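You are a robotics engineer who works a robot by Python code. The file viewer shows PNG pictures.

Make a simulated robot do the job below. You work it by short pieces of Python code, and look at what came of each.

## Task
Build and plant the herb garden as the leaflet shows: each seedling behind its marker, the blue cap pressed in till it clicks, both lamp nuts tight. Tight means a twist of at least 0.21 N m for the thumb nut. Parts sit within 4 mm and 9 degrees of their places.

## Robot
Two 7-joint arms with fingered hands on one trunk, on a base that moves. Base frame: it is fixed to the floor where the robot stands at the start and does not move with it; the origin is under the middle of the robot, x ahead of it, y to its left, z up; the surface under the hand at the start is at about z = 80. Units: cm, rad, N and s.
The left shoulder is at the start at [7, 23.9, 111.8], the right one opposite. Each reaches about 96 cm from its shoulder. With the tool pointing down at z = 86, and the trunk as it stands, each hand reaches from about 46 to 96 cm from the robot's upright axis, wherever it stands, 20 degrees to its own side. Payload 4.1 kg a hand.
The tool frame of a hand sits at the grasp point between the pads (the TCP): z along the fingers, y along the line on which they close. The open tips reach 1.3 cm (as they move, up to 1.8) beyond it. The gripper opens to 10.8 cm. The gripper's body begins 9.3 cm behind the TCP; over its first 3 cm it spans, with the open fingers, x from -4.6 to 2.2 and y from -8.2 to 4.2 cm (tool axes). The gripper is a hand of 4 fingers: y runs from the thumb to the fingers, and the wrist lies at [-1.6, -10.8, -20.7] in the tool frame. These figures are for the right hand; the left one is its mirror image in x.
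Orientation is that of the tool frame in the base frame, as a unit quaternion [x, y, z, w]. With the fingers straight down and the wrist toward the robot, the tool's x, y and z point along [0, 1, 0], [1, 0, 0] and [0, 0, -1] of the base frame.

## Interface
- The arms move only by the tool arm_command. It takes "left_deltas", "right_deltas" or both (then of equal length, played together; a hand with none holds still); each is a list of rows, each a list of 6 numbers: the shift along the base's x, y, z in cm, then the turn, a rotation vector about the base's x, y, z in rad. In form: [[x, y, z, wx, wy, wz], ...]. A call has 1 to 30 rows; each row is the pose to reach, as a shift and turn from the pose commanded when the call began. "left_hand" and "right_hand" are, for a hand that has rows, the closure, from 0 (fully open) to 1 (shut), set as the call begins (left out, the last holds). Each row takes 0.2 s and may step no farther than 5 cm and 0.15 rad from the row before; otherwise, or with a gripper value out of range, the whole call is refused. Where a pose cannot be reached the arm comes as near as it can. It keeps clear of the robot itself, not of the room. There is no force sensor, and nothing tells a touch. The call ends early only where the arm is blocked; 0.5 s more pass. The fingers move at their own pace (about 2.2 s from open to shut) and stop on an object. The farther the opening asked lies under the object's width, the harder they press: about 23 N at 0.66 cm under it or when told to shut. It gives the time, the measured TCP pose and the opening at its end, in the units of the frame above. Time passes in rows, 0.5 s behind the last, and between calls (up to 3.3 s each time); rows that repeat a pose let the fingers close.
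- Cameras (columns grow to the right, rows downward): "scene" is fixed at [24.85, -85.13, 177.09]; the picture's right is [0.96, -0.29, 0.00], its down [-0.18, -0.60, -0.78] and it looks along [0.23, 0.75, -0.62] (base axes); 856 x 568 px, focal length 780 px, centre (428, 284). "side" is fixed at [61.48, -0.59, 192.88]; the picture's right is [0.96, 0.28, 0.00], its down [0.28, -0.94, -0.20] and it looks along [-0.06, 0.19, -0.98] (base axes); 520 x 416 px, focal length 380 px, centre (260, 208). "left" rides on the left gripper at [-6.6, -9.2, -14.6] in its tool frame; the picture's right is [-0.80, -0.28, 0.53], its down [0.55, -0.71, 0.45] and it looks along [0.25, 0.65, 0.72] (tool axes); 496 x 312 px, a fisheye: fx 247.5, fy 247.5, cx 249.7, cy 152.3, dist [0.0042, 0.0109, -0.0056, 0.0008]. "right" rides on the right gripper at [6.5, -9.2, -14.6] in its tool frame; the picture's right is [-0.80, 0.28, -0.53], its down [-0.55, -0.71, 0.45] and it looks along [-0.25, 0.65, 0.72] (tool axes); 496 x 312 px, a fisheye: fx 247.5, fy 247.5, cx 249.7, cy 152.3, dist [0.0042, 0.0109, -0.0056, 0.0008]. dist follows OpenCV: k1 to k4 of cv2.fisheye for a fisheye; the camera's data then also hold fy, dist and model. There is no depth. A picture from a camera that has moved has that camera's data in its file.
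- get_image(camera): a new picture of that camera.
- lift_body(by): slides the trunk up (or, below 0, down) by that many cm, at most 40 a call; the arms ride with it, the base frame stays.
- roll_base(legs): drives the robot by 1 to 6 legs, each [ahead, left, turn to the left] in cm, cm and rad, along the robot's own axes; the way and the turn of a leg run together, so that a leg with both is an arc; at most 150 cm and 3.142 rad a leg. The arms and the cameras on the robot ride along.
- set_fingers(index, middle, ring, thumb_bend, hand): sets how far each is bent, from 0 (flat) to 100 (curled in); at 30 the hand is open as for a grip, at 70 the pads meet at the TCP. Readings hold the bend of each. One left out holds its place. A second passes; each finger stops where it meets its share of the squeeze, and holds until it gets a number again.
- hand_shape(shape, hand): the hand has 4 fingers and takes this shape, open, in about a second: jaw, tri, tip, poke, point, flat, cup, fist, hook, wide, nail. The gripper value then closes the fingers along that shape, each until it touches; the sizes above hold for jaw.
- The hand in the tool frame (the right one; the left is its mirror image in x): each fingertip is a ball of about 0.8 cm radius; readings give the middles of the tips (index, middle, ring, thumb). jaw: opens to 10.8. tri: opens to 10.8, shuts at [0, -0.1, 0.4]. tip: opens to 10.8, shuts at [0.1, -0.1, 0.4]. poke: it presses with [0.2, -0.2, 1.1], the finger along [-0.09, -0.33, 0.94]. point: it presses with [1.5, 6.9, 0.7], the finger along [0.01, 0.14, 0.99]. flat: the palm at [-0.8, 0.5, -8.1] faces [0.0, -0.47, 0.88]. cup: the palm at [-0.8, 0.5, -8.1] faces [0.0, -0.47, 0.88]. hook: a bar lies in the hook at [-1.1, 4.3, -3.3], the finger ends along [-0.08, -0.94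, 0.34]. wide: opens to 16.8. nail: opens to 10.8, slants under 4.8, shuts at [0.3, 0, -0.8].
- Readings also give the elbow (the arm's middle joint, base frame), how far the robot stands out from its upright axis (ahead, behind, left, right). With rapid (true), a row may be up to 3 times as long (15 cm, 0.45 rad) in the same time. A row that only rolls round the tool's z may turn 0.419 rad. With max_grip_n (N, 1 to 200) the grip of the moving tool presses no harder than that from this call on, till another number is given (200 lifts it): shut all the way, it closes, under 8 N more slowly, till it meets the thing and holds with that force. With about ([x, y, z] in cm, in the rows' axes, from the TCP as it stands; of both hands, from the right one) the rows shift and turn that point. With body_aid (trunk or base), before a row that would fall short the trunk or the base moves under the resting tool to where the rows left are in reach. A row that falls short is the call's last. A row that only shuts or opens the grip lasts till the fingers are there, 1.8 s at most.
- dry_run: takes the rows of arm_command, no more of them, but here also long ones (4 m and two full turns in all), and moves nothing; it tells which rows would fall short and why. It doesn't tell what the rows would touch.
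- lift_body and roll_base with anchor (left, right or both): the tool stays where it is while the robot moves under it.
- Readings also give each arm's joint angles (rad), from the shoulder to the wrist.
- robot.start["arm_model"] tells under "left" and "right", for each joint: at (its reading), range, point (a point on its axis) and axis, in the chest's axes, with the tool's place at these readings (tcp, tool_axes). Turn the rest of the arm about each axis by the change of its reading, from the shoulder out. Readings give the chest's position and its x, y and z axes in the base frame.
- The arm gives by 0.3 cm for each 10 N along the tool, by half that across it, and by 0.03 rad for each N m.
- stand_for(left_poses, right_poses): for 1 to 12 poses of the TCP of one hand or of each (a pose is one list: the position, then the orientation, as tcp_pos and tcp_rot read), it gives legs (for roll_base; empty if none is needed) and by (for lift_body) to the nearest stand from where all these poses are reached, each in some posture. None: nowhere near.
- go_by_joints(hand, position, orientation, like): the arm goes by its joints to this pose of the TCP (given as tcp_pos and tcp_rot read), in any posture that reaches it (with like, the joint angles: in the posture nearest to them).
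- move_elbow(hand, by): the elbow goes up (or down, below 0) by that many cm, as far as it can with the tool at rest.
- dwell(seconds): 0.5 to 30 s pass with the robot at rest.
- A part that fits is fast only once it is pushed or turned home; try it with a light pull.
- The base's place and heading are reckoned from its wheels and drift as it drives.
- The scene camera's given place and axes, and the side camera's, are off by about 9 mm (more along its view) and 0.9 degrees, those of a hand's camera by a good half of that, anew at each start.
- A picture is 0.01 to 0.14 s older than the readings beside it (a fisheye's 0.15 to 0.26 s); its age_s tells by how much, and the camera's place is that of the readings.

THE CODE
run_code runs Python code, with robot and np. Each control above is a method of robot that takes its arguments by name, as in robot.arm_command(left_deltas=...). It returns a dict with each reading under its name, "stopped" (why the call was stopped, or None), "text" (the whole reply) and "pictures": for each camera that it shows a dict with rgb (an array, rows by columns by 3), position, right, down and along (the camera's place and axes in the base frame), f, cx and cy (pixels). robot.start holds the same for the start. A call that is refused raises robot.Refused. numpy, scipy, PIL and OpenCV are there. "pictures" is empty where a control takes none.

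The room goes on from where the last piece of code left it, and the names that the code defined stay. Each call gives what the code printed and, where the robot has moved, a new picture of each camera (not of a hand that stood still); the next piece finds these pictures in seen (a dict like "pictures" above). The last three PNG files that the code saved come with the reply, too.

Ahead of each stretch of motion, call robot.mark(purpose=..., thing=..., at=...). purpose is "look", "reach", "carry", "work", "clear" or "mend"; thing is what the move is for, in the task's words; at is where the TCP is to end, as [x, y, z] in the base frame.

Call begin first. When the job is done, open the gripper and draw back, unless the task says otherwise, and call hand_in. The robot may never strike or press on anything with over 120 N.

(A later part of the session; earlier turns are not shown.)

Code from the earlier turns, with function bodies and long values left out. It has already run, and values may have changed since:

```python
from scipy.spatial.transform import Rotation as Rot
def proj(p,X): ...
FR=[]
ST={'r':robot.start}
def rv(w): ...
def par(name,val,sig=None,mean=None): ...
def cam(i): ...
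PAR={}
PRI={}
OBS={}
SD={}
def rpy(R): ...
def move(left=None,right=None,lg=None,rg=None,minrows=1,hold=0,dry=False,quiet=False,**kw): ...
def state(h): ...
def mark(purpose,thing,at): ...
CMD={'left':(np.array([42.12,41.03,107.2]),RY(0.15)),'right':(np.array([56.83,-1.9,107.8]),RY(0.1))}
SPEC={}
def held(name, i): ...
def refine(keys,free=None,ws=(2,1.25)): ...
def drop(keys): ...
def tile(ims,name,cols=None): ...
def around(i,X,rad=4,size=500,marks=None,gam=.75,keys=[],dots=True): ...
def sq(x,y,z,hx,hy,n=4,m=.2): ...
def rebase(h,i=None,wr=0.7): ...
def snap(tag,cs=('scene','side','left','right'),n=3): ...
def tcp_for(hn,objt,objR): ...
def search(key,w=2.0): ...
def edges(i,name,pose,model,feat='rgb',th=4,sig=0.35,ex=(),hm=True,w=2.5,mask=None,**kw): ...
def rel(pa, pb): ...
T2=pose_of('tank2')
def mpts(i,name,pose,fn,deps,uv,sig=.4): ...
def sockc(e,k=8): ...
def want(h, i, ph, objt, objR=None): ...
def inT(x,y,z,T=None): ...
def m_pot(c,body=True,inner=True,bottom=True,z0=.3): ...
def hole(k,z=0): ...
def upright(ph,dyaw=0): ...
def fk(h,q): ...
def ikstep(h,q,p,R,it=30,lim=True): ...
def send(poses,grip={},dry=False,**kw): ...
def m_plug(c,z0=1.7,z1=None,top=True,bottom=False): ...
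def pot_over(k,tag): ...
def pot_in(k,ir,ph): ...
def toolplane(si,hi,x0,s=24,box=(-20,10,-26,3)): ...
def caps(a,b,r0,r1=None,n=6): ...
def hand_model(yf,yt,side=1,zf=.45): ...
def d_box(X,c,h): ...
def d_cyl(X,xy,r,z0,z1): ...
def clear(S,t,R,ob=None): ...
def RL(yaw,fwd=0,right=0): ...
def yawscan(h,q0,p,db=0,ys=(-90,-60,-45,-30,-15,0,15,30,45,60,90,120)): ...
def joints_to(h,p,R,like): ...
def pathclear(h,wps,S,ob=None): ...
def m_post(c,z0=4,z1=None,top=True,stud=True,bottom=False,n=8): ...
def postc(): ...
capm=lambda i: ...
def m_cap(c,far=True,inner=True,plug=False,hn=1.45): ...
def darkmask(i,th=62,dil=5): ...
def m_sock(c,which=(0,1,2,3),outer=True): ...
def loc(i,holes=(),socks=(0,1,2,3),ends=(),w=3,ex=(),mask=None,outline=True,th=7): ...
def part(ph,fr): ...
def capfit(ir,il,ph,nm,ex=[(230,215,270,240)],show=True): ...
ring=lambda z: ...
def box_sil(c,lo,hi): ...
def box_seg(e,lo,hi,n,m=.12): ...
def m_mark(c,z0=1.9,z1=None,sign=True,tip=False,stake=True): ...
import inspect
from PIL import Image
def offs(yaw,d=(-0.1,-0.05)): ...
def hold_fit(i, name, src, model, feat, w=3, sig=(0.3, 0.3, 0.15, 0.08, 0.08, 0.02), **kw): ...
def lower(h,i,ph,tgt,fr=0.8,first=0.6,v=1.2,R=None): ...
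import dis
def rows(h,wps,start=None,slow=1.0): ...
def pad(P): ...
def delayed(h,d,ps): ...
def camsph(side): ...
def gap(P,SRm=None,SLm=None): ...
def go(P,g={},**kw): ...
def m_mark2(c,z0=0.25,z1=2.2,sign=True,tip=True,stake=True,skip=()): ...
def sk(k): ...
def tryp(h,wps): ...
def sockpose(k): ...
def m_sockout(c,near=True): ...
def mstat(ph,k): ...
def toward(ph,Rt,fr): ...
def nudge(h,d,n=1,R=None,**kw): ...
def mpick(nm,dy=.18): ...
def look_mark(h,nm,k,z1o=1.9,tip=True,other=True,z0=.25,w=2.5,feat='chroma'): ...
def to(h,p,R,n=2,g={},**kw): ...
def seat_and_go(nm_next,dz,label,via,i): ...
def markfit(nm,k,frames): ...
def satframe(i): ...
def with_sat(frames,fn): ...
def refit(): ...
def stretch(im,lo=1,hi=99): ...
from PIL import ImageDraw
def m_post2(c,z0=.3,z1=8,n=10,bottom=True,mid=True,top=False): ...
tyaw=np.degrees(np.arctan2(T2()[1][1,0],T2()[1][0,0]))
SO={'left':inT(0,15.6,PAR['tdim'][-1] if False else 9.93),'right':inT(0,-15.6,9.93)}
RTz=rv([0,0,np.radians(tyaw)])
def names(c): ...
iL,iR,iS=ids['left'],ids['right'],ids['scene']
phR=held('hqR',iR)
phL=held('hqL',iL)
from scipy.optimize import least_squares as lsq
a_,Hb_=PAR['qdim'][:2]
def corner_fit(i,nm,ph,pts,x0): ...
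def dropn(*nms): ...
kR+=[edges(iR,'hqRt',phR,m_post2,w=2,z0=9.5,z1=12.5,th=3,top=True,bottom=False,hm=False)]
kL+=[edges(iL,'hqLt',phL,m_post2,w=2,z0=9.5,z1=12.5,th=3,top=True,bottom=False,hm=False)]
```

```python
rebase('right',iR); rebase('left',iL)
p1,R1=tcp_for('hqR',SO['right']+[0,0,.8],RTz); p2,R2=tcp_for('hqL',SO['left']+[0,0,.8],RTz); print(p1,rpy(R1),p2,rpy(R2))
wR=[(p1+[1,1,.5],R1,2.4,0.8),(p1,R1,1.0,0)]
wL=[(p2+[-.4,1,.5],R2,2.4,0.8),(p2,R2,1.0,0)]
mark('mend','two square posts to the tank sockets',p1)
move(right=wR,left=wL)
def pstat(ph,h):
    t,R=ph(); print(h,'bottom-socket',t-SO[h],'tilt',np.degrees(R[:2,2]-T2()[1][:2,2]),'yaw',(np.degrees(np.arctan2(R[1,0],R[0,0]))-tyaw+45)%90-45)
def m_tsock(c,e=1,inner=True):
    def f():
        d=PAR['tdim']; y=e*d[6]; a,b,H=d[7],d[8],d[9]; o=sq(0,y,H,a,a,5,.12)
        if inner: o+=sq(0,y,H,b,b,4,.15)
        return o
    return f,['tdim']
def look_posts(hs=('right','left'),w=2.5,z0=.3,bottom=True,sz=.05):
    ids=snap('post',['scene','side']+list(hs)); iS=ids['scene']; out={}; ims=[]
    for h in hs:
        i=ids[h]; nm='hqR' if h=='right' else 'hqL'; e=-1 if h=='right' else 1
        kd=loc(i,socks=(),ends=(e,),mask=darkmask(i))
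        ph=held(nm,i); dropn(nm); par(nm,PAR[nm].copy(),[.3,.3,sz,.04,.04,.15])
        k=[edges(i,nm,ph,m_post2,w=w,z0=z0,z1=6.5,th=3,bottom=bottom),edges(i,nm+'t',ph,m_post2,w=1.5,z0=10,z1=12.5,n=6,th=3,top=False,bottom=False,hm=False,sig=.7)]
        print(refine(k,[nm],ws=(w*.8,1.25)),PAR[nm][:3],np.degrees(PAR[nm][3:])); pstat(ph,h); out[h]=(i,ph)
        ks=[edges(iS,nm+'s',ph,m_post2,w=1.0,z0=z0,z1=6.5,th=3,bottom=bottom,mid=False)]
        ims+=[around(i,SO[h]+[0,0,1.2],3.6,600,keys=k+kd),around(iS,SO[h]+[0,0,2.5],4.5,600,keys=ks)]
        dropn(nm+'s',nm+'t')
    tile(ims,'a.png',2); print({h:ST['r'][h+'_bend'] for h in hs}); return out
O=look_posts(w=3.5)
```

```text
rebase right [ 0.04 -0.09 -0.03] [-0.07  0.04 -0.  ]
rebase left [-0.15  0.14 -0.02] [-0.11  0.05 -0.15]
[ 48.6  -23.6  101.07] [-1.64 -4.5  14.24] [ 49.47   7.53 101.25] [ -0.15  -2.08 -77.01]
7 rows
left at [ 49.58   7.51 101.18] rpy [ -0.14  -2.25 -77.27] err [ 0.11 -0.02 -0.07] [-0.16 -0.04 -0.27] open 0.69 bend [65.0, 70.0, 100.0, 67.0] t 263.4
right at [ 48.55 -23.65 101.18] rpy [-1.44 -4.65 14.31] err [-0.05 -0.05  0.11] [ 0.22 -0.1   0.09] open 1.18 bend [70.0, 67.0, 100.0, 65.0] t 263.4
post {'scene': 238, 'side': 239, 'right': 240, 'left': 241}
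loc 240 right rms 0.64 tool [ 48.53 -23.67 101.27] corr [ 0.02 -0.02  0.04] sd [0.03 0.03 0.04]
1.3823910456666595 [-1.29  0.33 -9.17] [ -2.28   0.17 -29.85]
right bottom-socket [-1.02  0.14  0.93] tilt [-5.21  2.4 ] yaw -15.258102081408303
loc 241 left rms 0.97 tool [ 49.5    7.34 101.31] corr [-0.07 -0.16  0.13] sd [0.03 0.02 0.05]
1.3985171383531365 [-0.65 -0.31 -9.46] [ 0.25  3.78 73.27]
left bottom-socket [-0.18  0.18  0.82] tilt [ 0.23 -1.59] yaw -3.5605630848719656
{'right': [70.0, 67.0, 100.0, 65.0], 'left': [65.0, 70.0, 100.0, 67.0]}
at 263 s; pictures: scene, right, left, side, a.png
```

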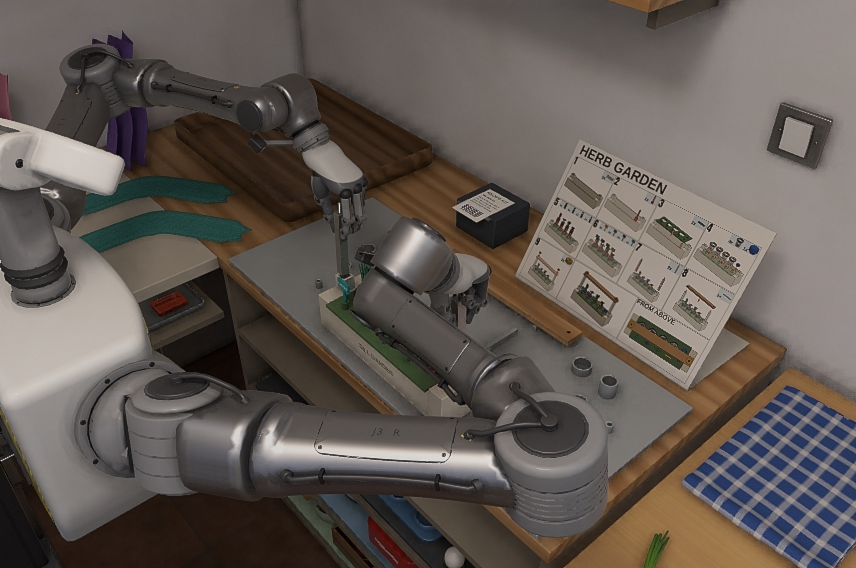

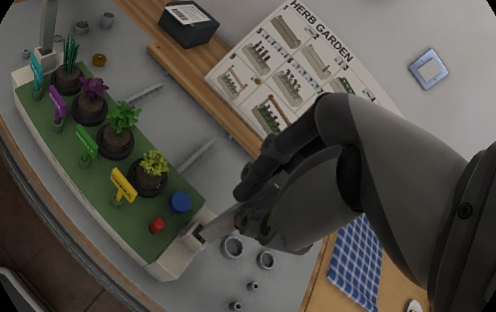

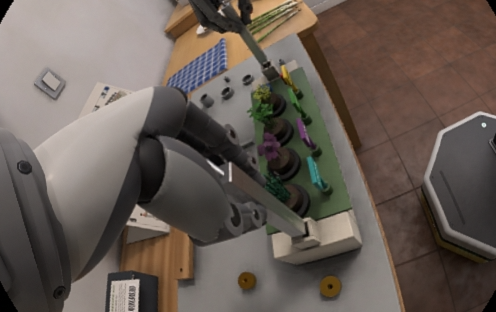

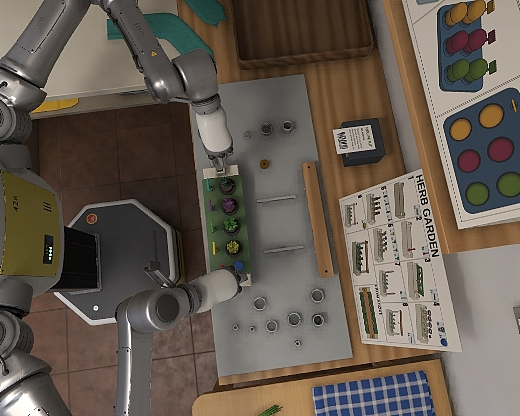

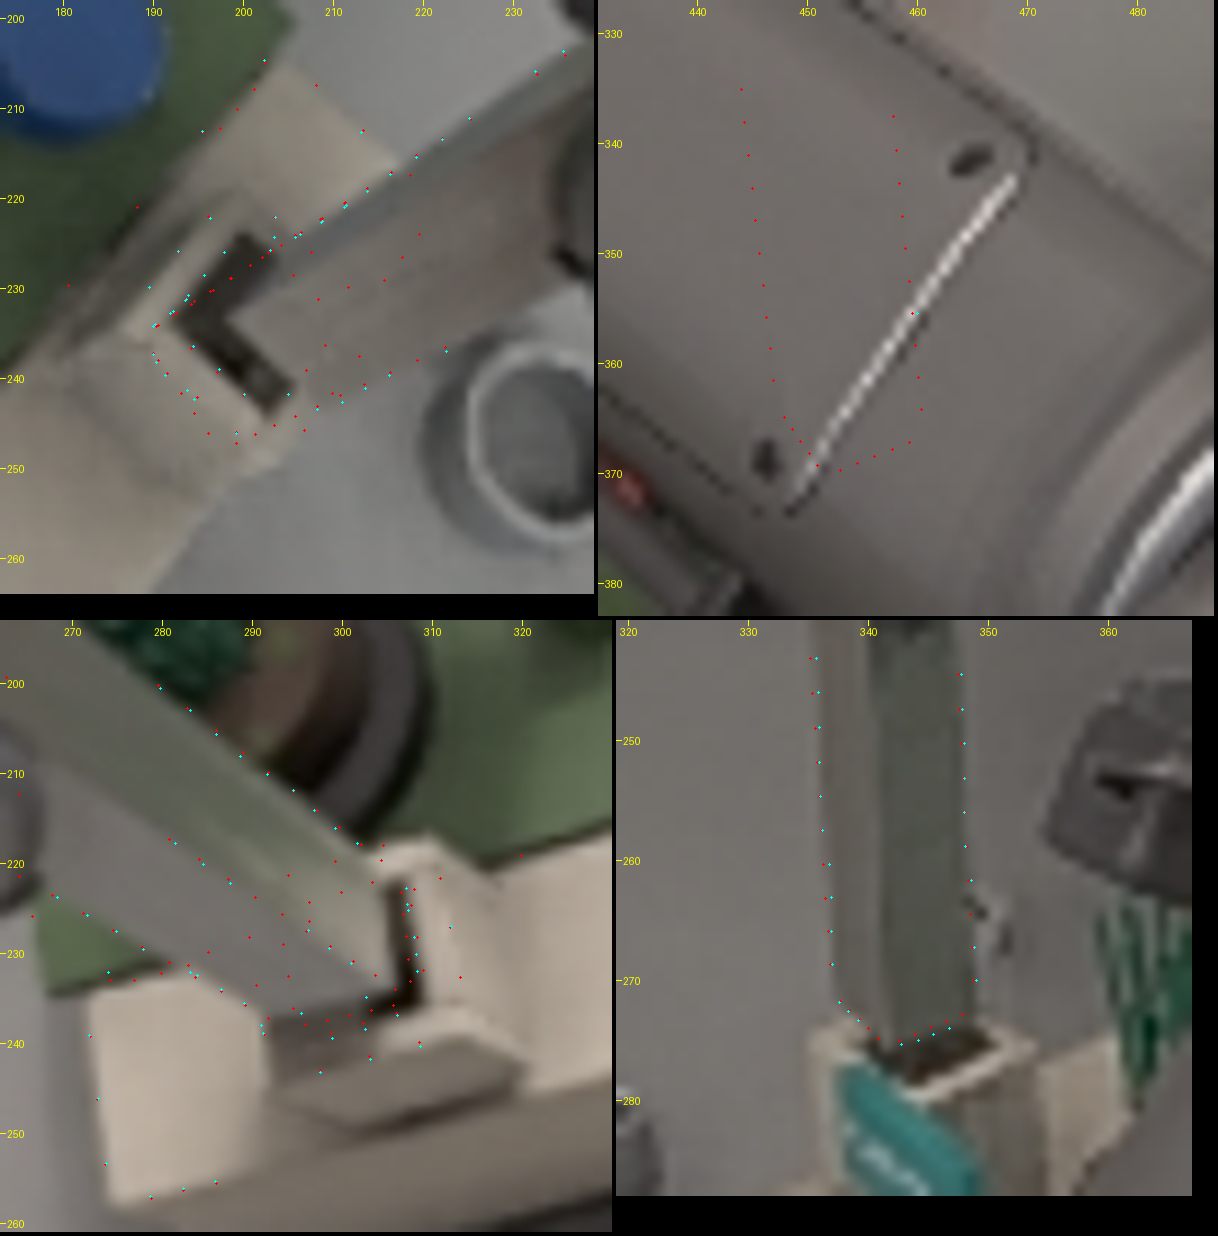

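```python
def fit_posts(O,init=None,w=1.6,z0=.3,bottom=True,sz=.05,cross=True):
    iS=ST['ids']['scene']; ims=[]
    for h,(i,ph) in O.items():
        nm='hqR' if h=='right' else 'hqL'
        if init: PAR[nm][:]=init[h]
        dropn(nm,nm+'t'); par(nm,PAR[nm].copy(),[.3,.3,sz,.04,.04,.15])
        k=[edges(i,nm,ph,m_post2,w=w,z0=max(z0,1.5),z1=6.5,th=3,bottom=False),edges(i,nm+'t',ph,m_post2,w=w,z0=10,z1=12.5,n=6,th=3,top=False,bottom=False,hm=False,sig=.7)]
        refine(k,[nm],ws=(w,))
        k[0]=edges(i,nm,ph,m_post2,w=w,z0=z0,z1=6.5,th=3,bottom=bottom)
        if h=='left': k+=[edges(iS,nm,ph,m_post2,w=1.3,z0=z0,z1=6.5,th=3,bottom=bottom,mid=True)]
        oh='left' if h=='right' else 'right'
        if cross and oh in O: k+=[edges(O[oh][0],nm,ph,m_post2,w=1.5,z0=z0,z1=6.5,th=3,bottom=False,mid=False,sig=.6)]
        print(refine(k,[nm],ws=(w,1.25)),PAR[nm][:3],np.degrees(PAR[nm][3:]),SD[nm][:3],np.degrees(SD[nm][3:])); pstat(ph,h)
        ims+=[around(i,SO[h]+[0,0,1.5],3.4,560,keys=k)]
        if oh in O: ims+=[around(O[oh][0],SO[h]+[0,0,3],5,560,keys=k)]
        if h=='left': ims+=[around(iS,SO[h]+[0,0,2.5],4.5,560,keys=k)]
    tile(ims,'a.png',3)
ini={'right':np.r_[-.39,-.08,-9.18,np.radians([1.63,4.5,-14.71])],'left':np.r_[-.3,-.2,-9.44,np.radians([.15,2.5,76.4])]}
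fit_posts(O,ini)
```

```text
0.6267085125869943 [-0.38 -0.4  -9.19] [ -1.78   2.41 -18.18] [0.02 0.02 0.05] [0.32 0.51 0.68]
right bottom-socket [ 0.04 -0.35  1.  ] tilt [-2.92  2.46] yaw -3.5767553391001172
1.4126130030957311 [-0.47 -0.2  -9.46] [ 0.98  2.69 72.91] [0.02 0.01 0.03] [0.15 0.25 0.53]
left bottom-socket [-0.03  0.03  0.82] tilt [-0.72 -0.69] yaw -3.913175937862114
at 263 s; pictures: a.png
```

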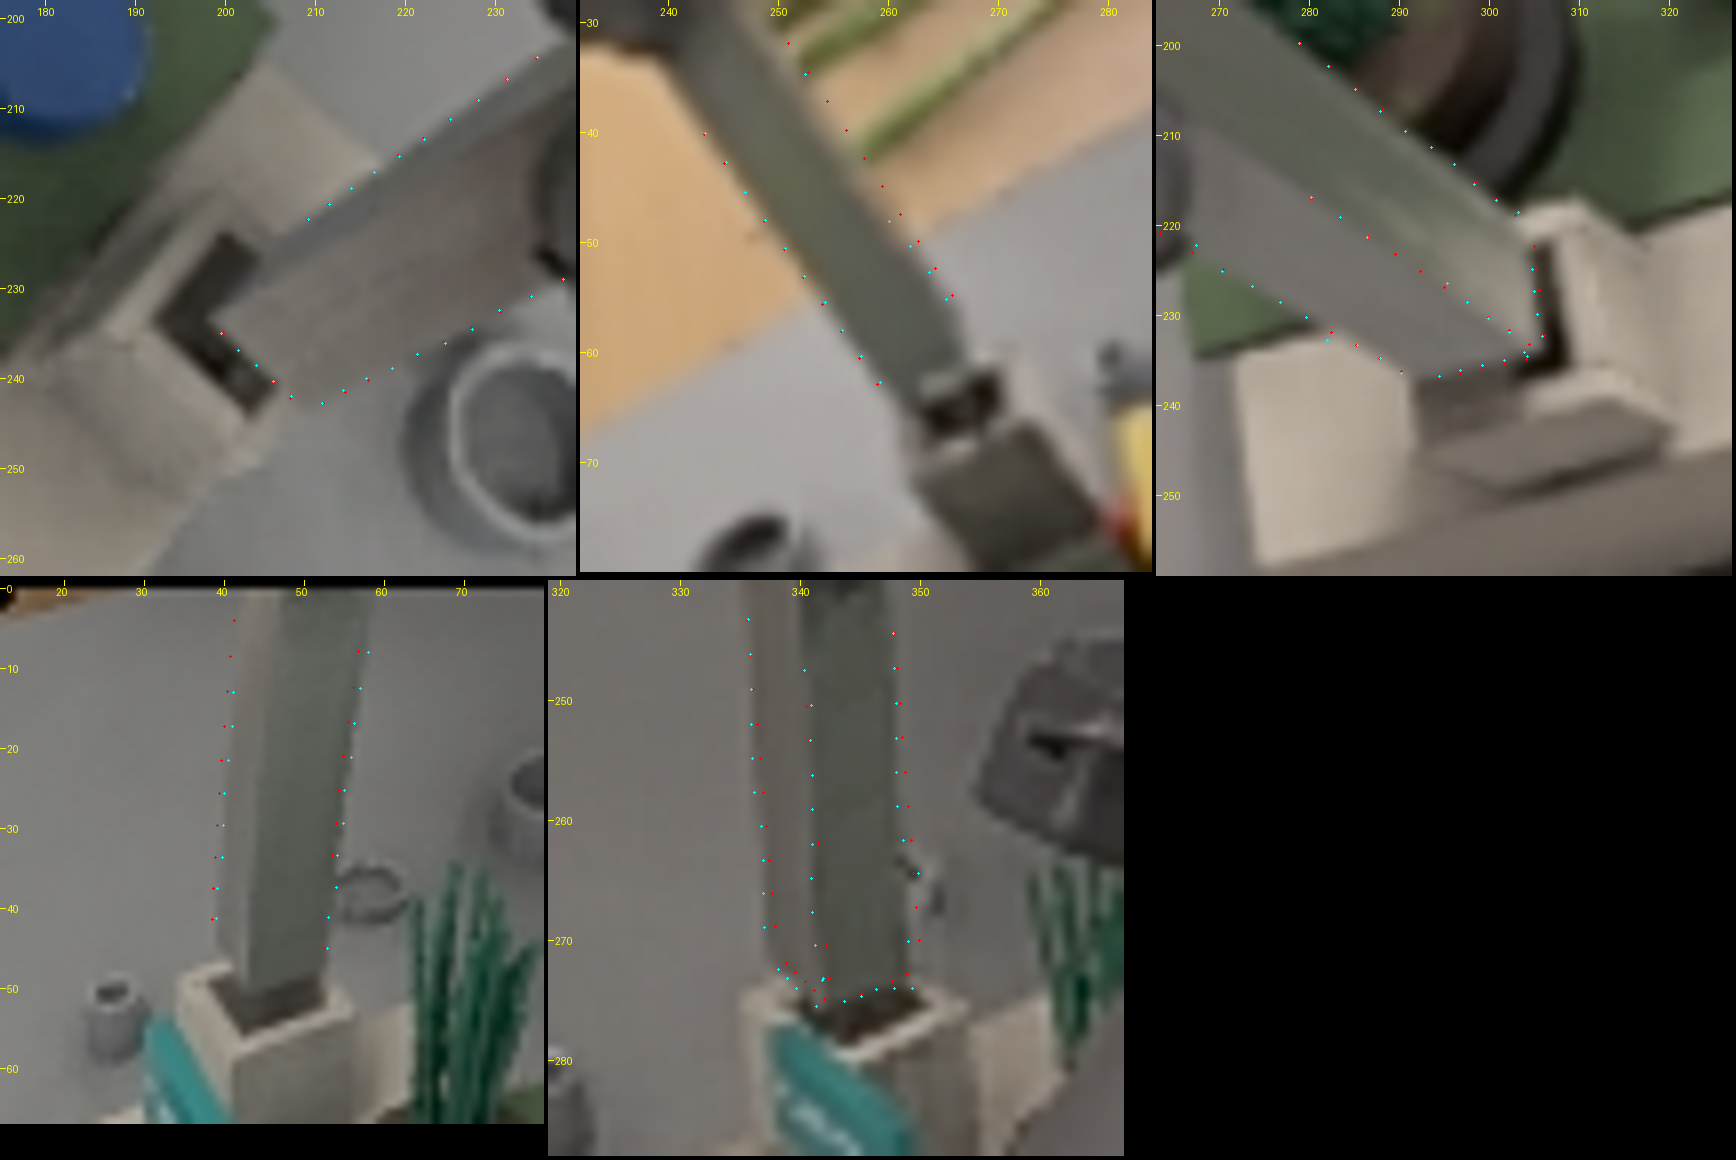

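```python
def overlay(i,X,rad,polys,size=850,lo=None,hi=None):
    c=cam(i); u0=np.ravel(proj(c,X)); u1=np.ravel(proj(c,X+np.array(c['right'])*rad)); r=int(np.linalg.norm(u1-u0))+1
    x0,y0=int(u0[0])-r,int(u0[1])-r; s=size/(2*r)
    I=Image.fromarray(FR[i]['rgb']).crop((x0,y0,x0+2*r,y0+2*r)); A=np.asarray(I).astype(float)
    l,h_=np.percentile(A,1) if lo is None else lo,np.percentile(A,99.5) if hi is None else hi
    I=Image.fromarray((np.clip((A-l)/(h_-l),0,1)**.8*255).astype('u1')).resize((size,size),Image.BICUBIC); D=ImageDraw.Draw(I)
    for col,pts in polys:
        uv=[np.ravel(proj(c,np.asarray(q))) for q in pts]; D.line([((q[0]+.5-x0)*s,(q[1]+.5-y0)*s) for q in uv],fill=col,width=1)
    return I
def sqr(t,R,a,z,y=0): return [t+R@np.array([x*a,y+yy*a,z]) for x,yy in[(1,1),(-1,1),(-1,-1),(1,-1),(1,1)]]
def post_over(O,name='a.png'):
    ims=[]
    for h,(i,ph) in O.items():
        e=-1 if h=='right' else 1; t,R=T2(); d_=PAR['tdim']; pt_,pR_=ph(); a=PAR['qdim'][0]
        polys=[((255,255,0),sqr(t,R,d_[8],d_[9],e*d_[6])),((255,255,0),sqr(t,R,d_[7],d_[9],e*d_[6])),((255,0,0),sqr(pt_,pR_,a,0))]+[((255,0,0),[p_,q_]) for p_,q_ in zip(sqr(pt_,pR_,a,0),sqr(pt_,pR_,a,3))]
        ims.append(overlay(i,SO[h]+[0,0,.3],2.2,polys))
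    W=Image.new('RGB',(850*len(ims),850)); [W.paste(m,(850*k,0)) for k,m in enumerate(ims)]; W.save(name)
post_over(O)
```

```text
Traceback (most recent call last):
  File "code149", line 18, in <module>
    post_over(O)
    ~~~~~~~~~^^^
  File "code149", line 16, in post_over
    ims.append(overlay(i,SO[h]+[0,0,.3],2.2,polys))
               ~~~~~~~^^^^^^^^^^^^^^^^^^^^^^^^^^^^
  File "code149", line 2, in overlay
    c=cam(i); u0=np.ravel(proj(c,X)); u1=np.ravel(proj(c,X+np.array(c['right'])*rad)); r=int(np.linalg.norm(u1-u0))+1
                                                                    ~^^^^^^^^^
KeyError: 'right'
at 263 s; pictures: none, as the robot has not moved
```

```python
def overlay(i,X,rad,polys,size=850,lo=None,hi=None):
    c=cam(i); u0=np.ravel(proj(c,X)); u1=np.ravel(proj(c,X+np.array(FR[i]['right'])*rad)); r=int(np.linalg.norm(u1-u0))+1
    x0,y0=int(u0[0])-r,int(u0[1])-r; s=size/(2*r)
    I=Image.fromarray(FR[i]['rgb']).crop((x0,y0,x0+2*r,y0+2*r)); A=np.asarray(I).astype(float)
    l,h_=np.percentile(A,1) if lo is None else lo,np.percentile(A,99.5) if hi is None else hi
    I=Image.fromarray((np.clip((A-l)/(h_-l),0,1)**.8*255).astype('u1')).resize((size,size),Image.BICUBIC); D=ImageDraw.Draw(I)
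    for col,pts in polys:
        uv=[np.ravel(proj(c,np.asarray(q))) for q in pts]; D.line([((q[0]+.5-x0)*s,(q[1]+.5-y0)*s) for q in uv],fill=col,width=1)
    return I
post_over(O)
```

```text
at 263 s; pictures: a.png
```

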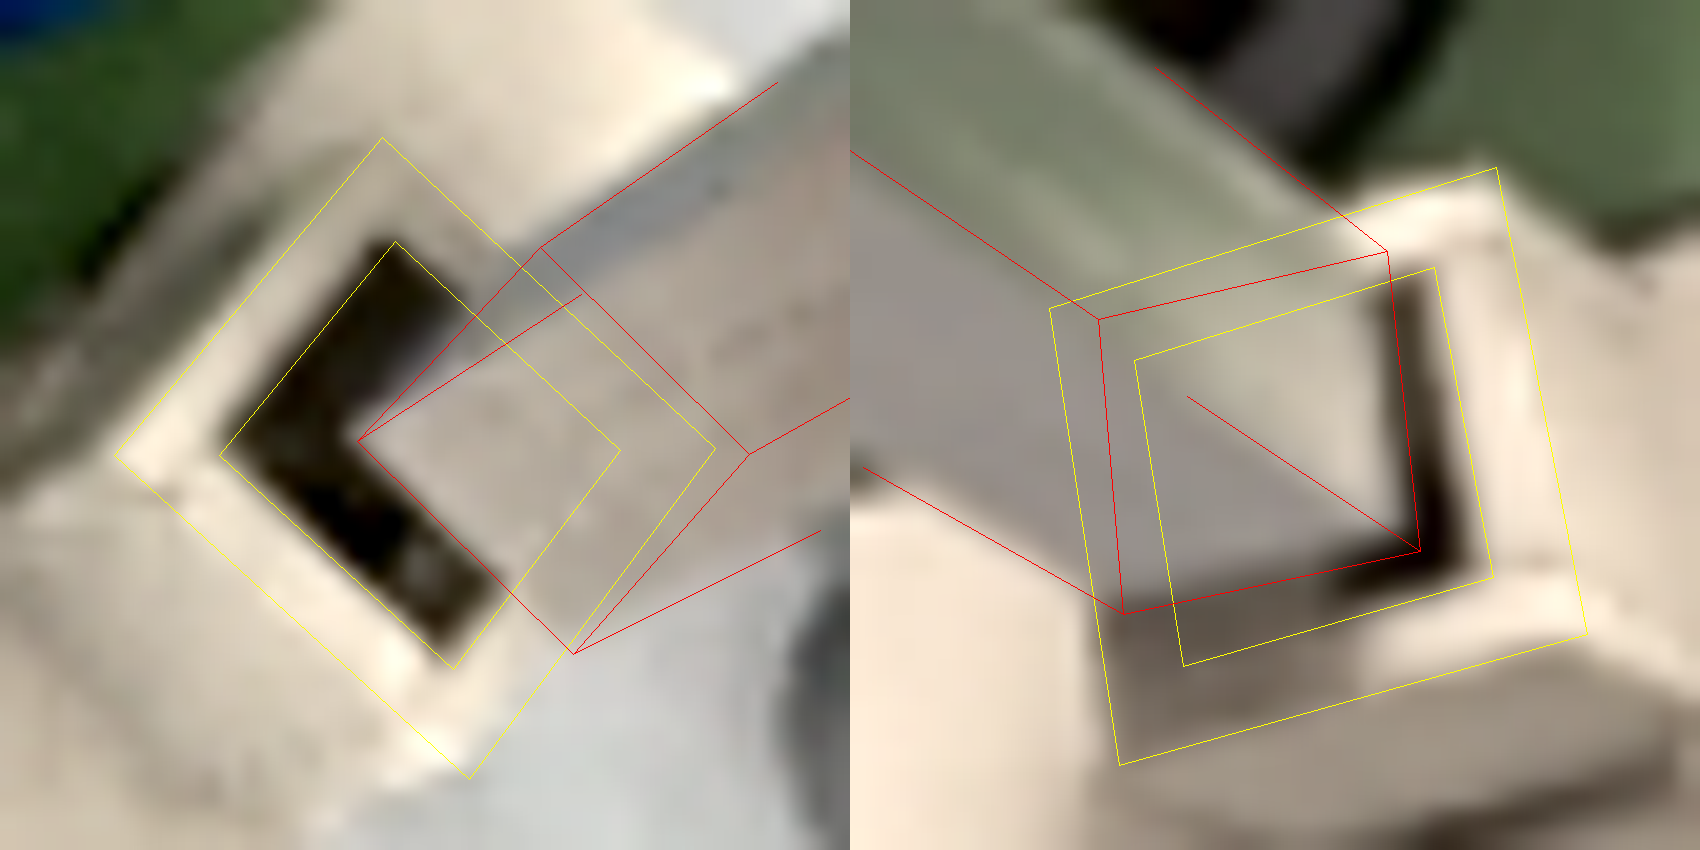

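```python
def both(T_,n=2,g={},**kw):
    P={}
    for h,(p,R) in T_.items():
        p0,R0_=CMD[h]; w=Rot.from_matrix(R@R0_.T).as_rotvec(); P[h]=[(p0+(p-p0)*(k+1)/n,rv(w*(k+1)/n)@R0_) for k in range(n)]
    r=send(P,g,**kw); [state(h) for h in P]; return r
T_={h:want(h,i,ph,SO[h]+[0,0,.33],rv([0,0,np.radians(.5)])@toward(ph,rv([0,0,0])@RTz,1.0)) for h,(i,ph) in O.items()}
for h in T_: print(h,T_[h][0]-CMD[h][0],rpy(T_[h][1]))
mark('carry','two square posts into the tank sockets',T_['right'][0]-[0,0,3.3])
both(T_)
def look_posts2(hs=('right','left'),**kw):
    ids=snap('post',['scene']+list(hs)); O={}
    for h in hs:
        i=ids[h]; e=-1 if h=='right' else 1
        kd=loc(i,socks=(),ends=(e,),mask=darkmask(i)); O[h]=(i,held('hqR' if h=='right' else 'hqL',i))
    fit_posts(O,**kw); Image.open('a.png').save('b.png'); post_over(O); print({h:ST['r'][h+'_bend'] for h in hs}); return O
O=look_posts2()
```

```text
right [ 0.43 -0.07 -0.64] [ 1.62 -2.27 18.19]
left [ 0.15  0.09 -0.49] [ -1.    -2.44 -72.56]
right at [ 48.93 -23.7  100.55] rpy [ 1.7  -2.13 18.17] err [-0.1  -0.02  0.12] [ 0.03  0.16 -0.01] open 1.05 bend [70.0, 68.0, 100.0, 65.0] t 264.3
left at [ 49.7    7.63 100.74] rpy [ -0.93  -2.47 -72.76] err [ 0.08  0.02 -0.02] [-0.01 -0.08 -0.2 ] open 0.67 bend [65.0, 70.0, 100.0, 67.0] t 264.3
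post {'scene': 242, 'right': 243, 'left': 244}
loc 243 right rms 1.01 tool [ 48.97 -23.65 100.48] corr [ 0.08  0.03 -0.07] sd [0.03 0.03 0.04]
loc 244 left rms 0.87 tool [ 49.63   7.53 100.9 ] corr [-0.05 -0.1   0.12] sd [0.03 0.02 0.05]
0.6270333679387302 [-0.31 -0.51 -9.19] [ -2.34   1.99 -19.52] [0.02 0.02 0.05] [0.28 0.44 0.48]
right bottom-socket [ 0.08 -0.01  0.18] tilt [-0.41  0.44] yaw -1.2454968162054811
0.7318750971715023 [-0.5  -0.44 -9.53] [-1.19  3.92 74.37] [0.02 0.01 0.04] [0.16 0.25 0.54]
left bottom-socket [-0.26  0.07  0.35] tilt [ 2.45 -0.77] yaw 1.8508995792476952
{'right': [70.0, 68.0, 100.0, 65.0], 'left': [65.0, 70.0, 100.0, 67.0]}
at 264 s; pictures: scene, right, left, side, b.png, a.png
```

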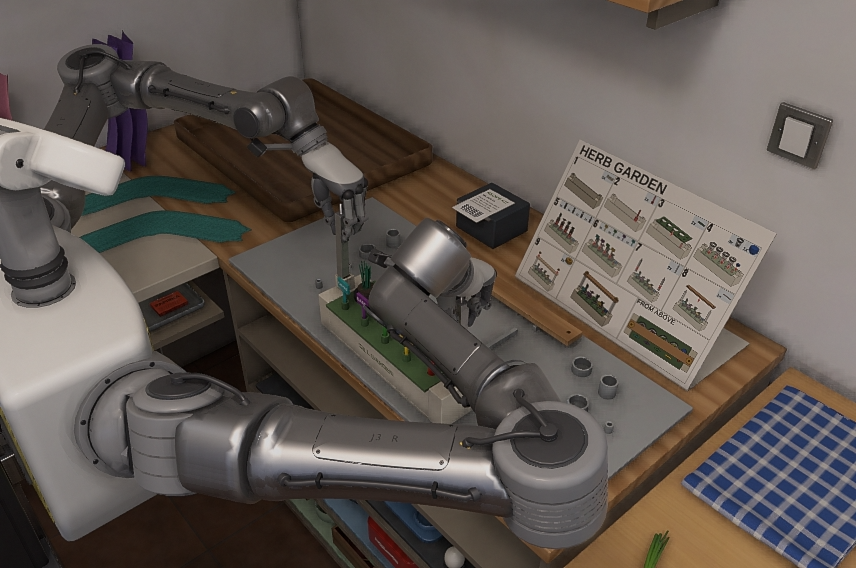

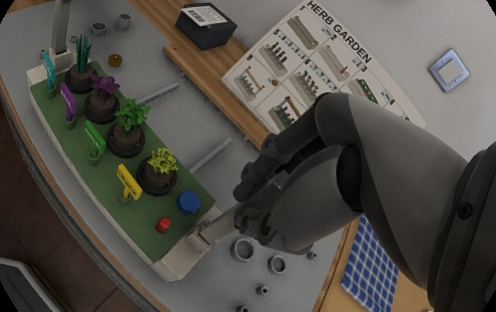

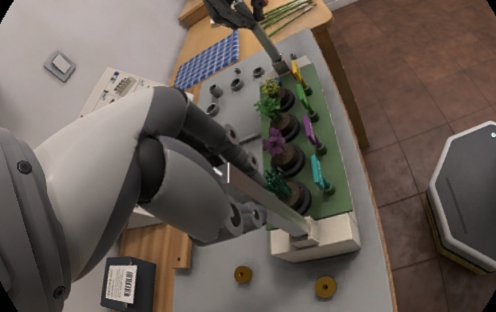

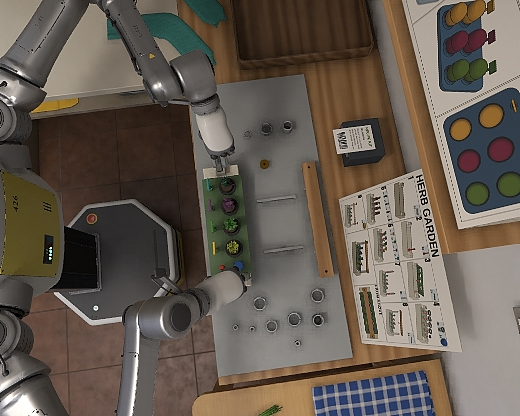

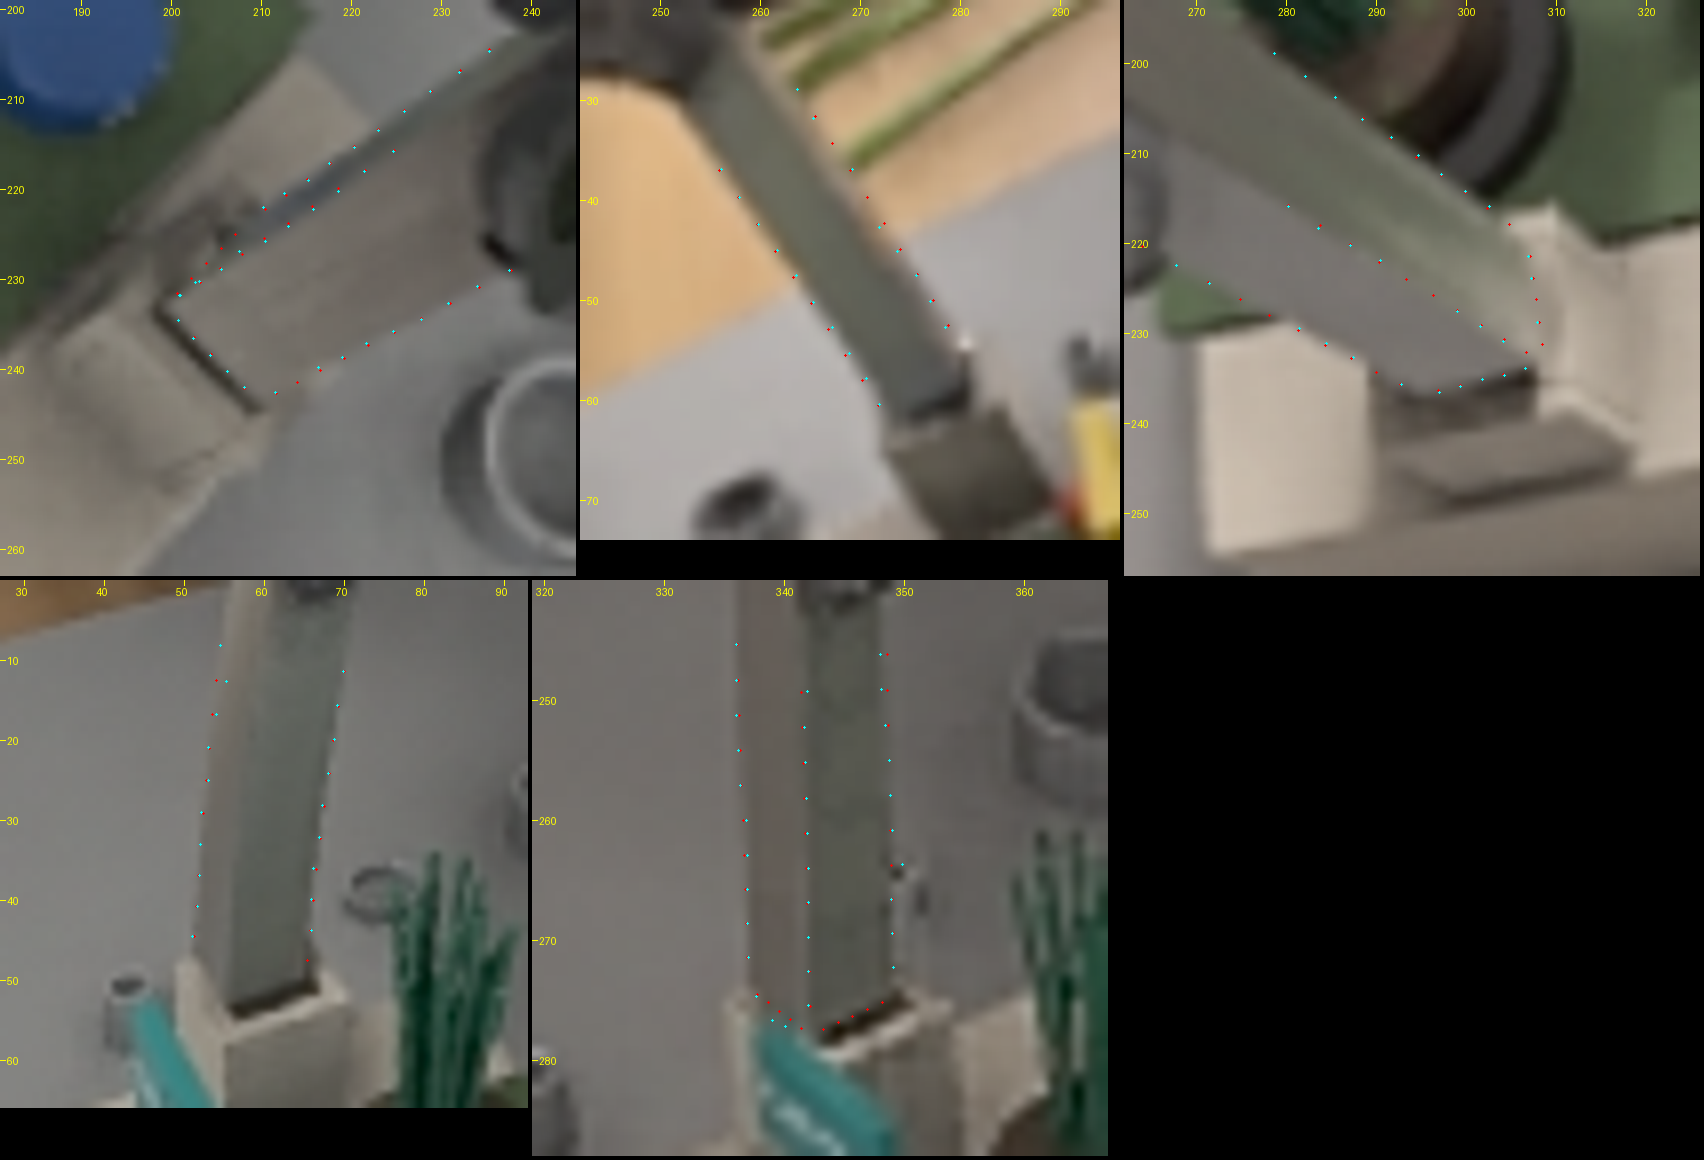

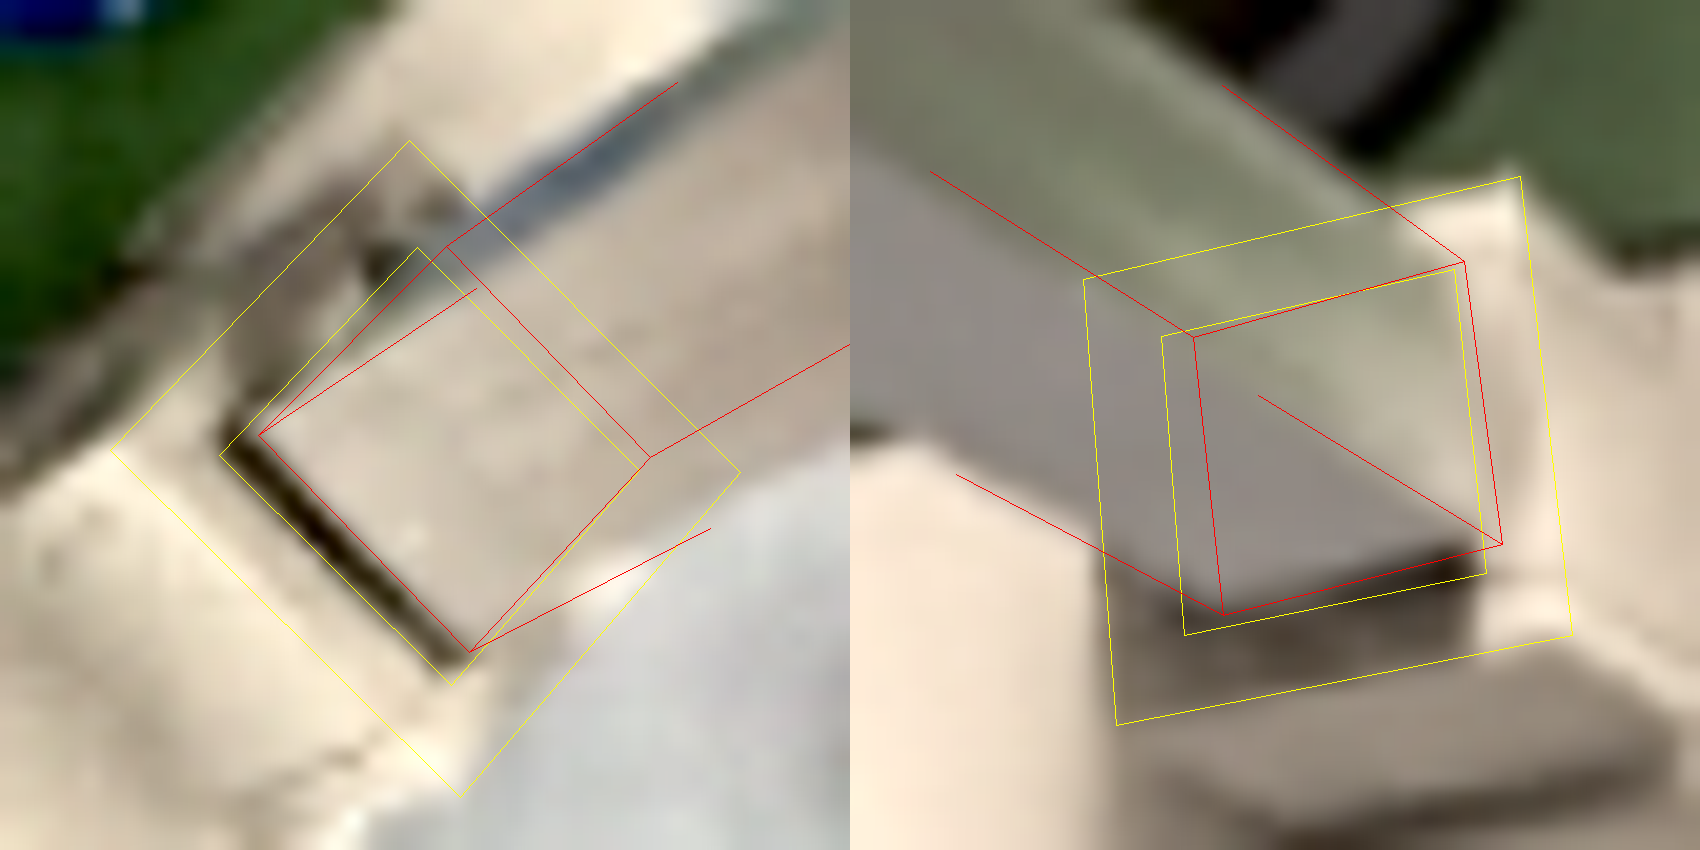

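```python
i,ph=O['right']; pr,Rr=want('right',i,ph,SO['right']+[0.0,0,.05],rv([0,0,np.radians(1.2)])@ph()[1])
i,ph=O['left']; pl_,Rl=want('left',i,ph,SO['left']+[0.03,0,.25],toward(ph,RTz,.85))
P={'right':[(pr,Rr),(pr-[0,0,.35],Rr),(pr-[0,0,.8],Rr)],'left':[(pl_,Rl)]*3}
send(P); state('right'); state('left')
ids=snap('post',['scene','right','left']); O={}
for h in('right','left'):
    i=ids[h]; loc(i,socks=(),ends=(-1 if h=='right' else 1,),mask=darkmask(i)); O[h]=(i,held('hqR' if h=='right' else 'hqL',i))
iR=O['right'][0]; dropn('hqR','hqRt'); par('hqR',PAR['hqR'].copy(),[.3,.3,.2,.04,.04,.15])
k=[edges(iR,'hqR',O['right'][1],m_post2,w=1.6,z0=1.5,z1=6.5,th=3,bottom=False),edges(iR,'hqRt',O['right'][1],m_post2,w=1.6,z0=10,z1=12.5,n=6,th=3,top=True,bottom=False,hm=False,sig=.7)]
print(refine(k,['hqR']),PAR['hqR'][:3]); pstat(O['right'][1],'right')
fit_posts({'left':O['left']}); Image.open('a.png').save('b.png'); post_over(O); print(ST['r']['left_bend'],ST['r']['right_bend'])
```

```text
right at [ 48.92 -23.7   99.7 ] rpy [ 1.26 -2.33 19.16] err [-0.02 -0.03  0.2 ] [-0.32 -0.17 -0.25] open 1.06 bend [70.0, 68.0, 100.0, 65.0] t 265.4
left at [ 49.54   7.4  100.63] rpy [  0.71  -3.79 -74.36] err [-0.04 -0.23 -0.05] [-0.24  0.03 -0.15] open 0.69 bend [65.0, 70.0, 100.0, 67.0] t 265.4
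post {'scene': 245, 'right': 246, 'left': 247}
loc 246 right rms 0.81 tool [ 48.86 -23.69  99.62] corr [0.04 0.02 0.01] sd [0.03 0.02 0.04]
loc 247 left rms 0.86 tool [ 49.53   7.49 100.79] corr [-0.09  0.01  0.16] sd [0.03 0.02 0.05]
0.8677183461848937 [-0.22 -0.48 -9.17]
right bottom-socket [ 0.09 -0.05 -0.66] tilt [0.21 0.1 ] yaw -0.12217409723491812
0.7677126844423192 [-0.48 -0.52 -9.66] [-1.61  3.4  73.61] [0.01 0.01 0.02] [0.16 0.25 0.51]
left bottom-socket [-0.11 -0.12  0.11] tilt [0.79 0.48] yaw -0.2255561309816727
[65.0, 70.0, 100.0, 67.0] [70.0, 68.0, 100.0, 65.0]
at 265 s; pictures: scene, right, side, b.png, a.png
```

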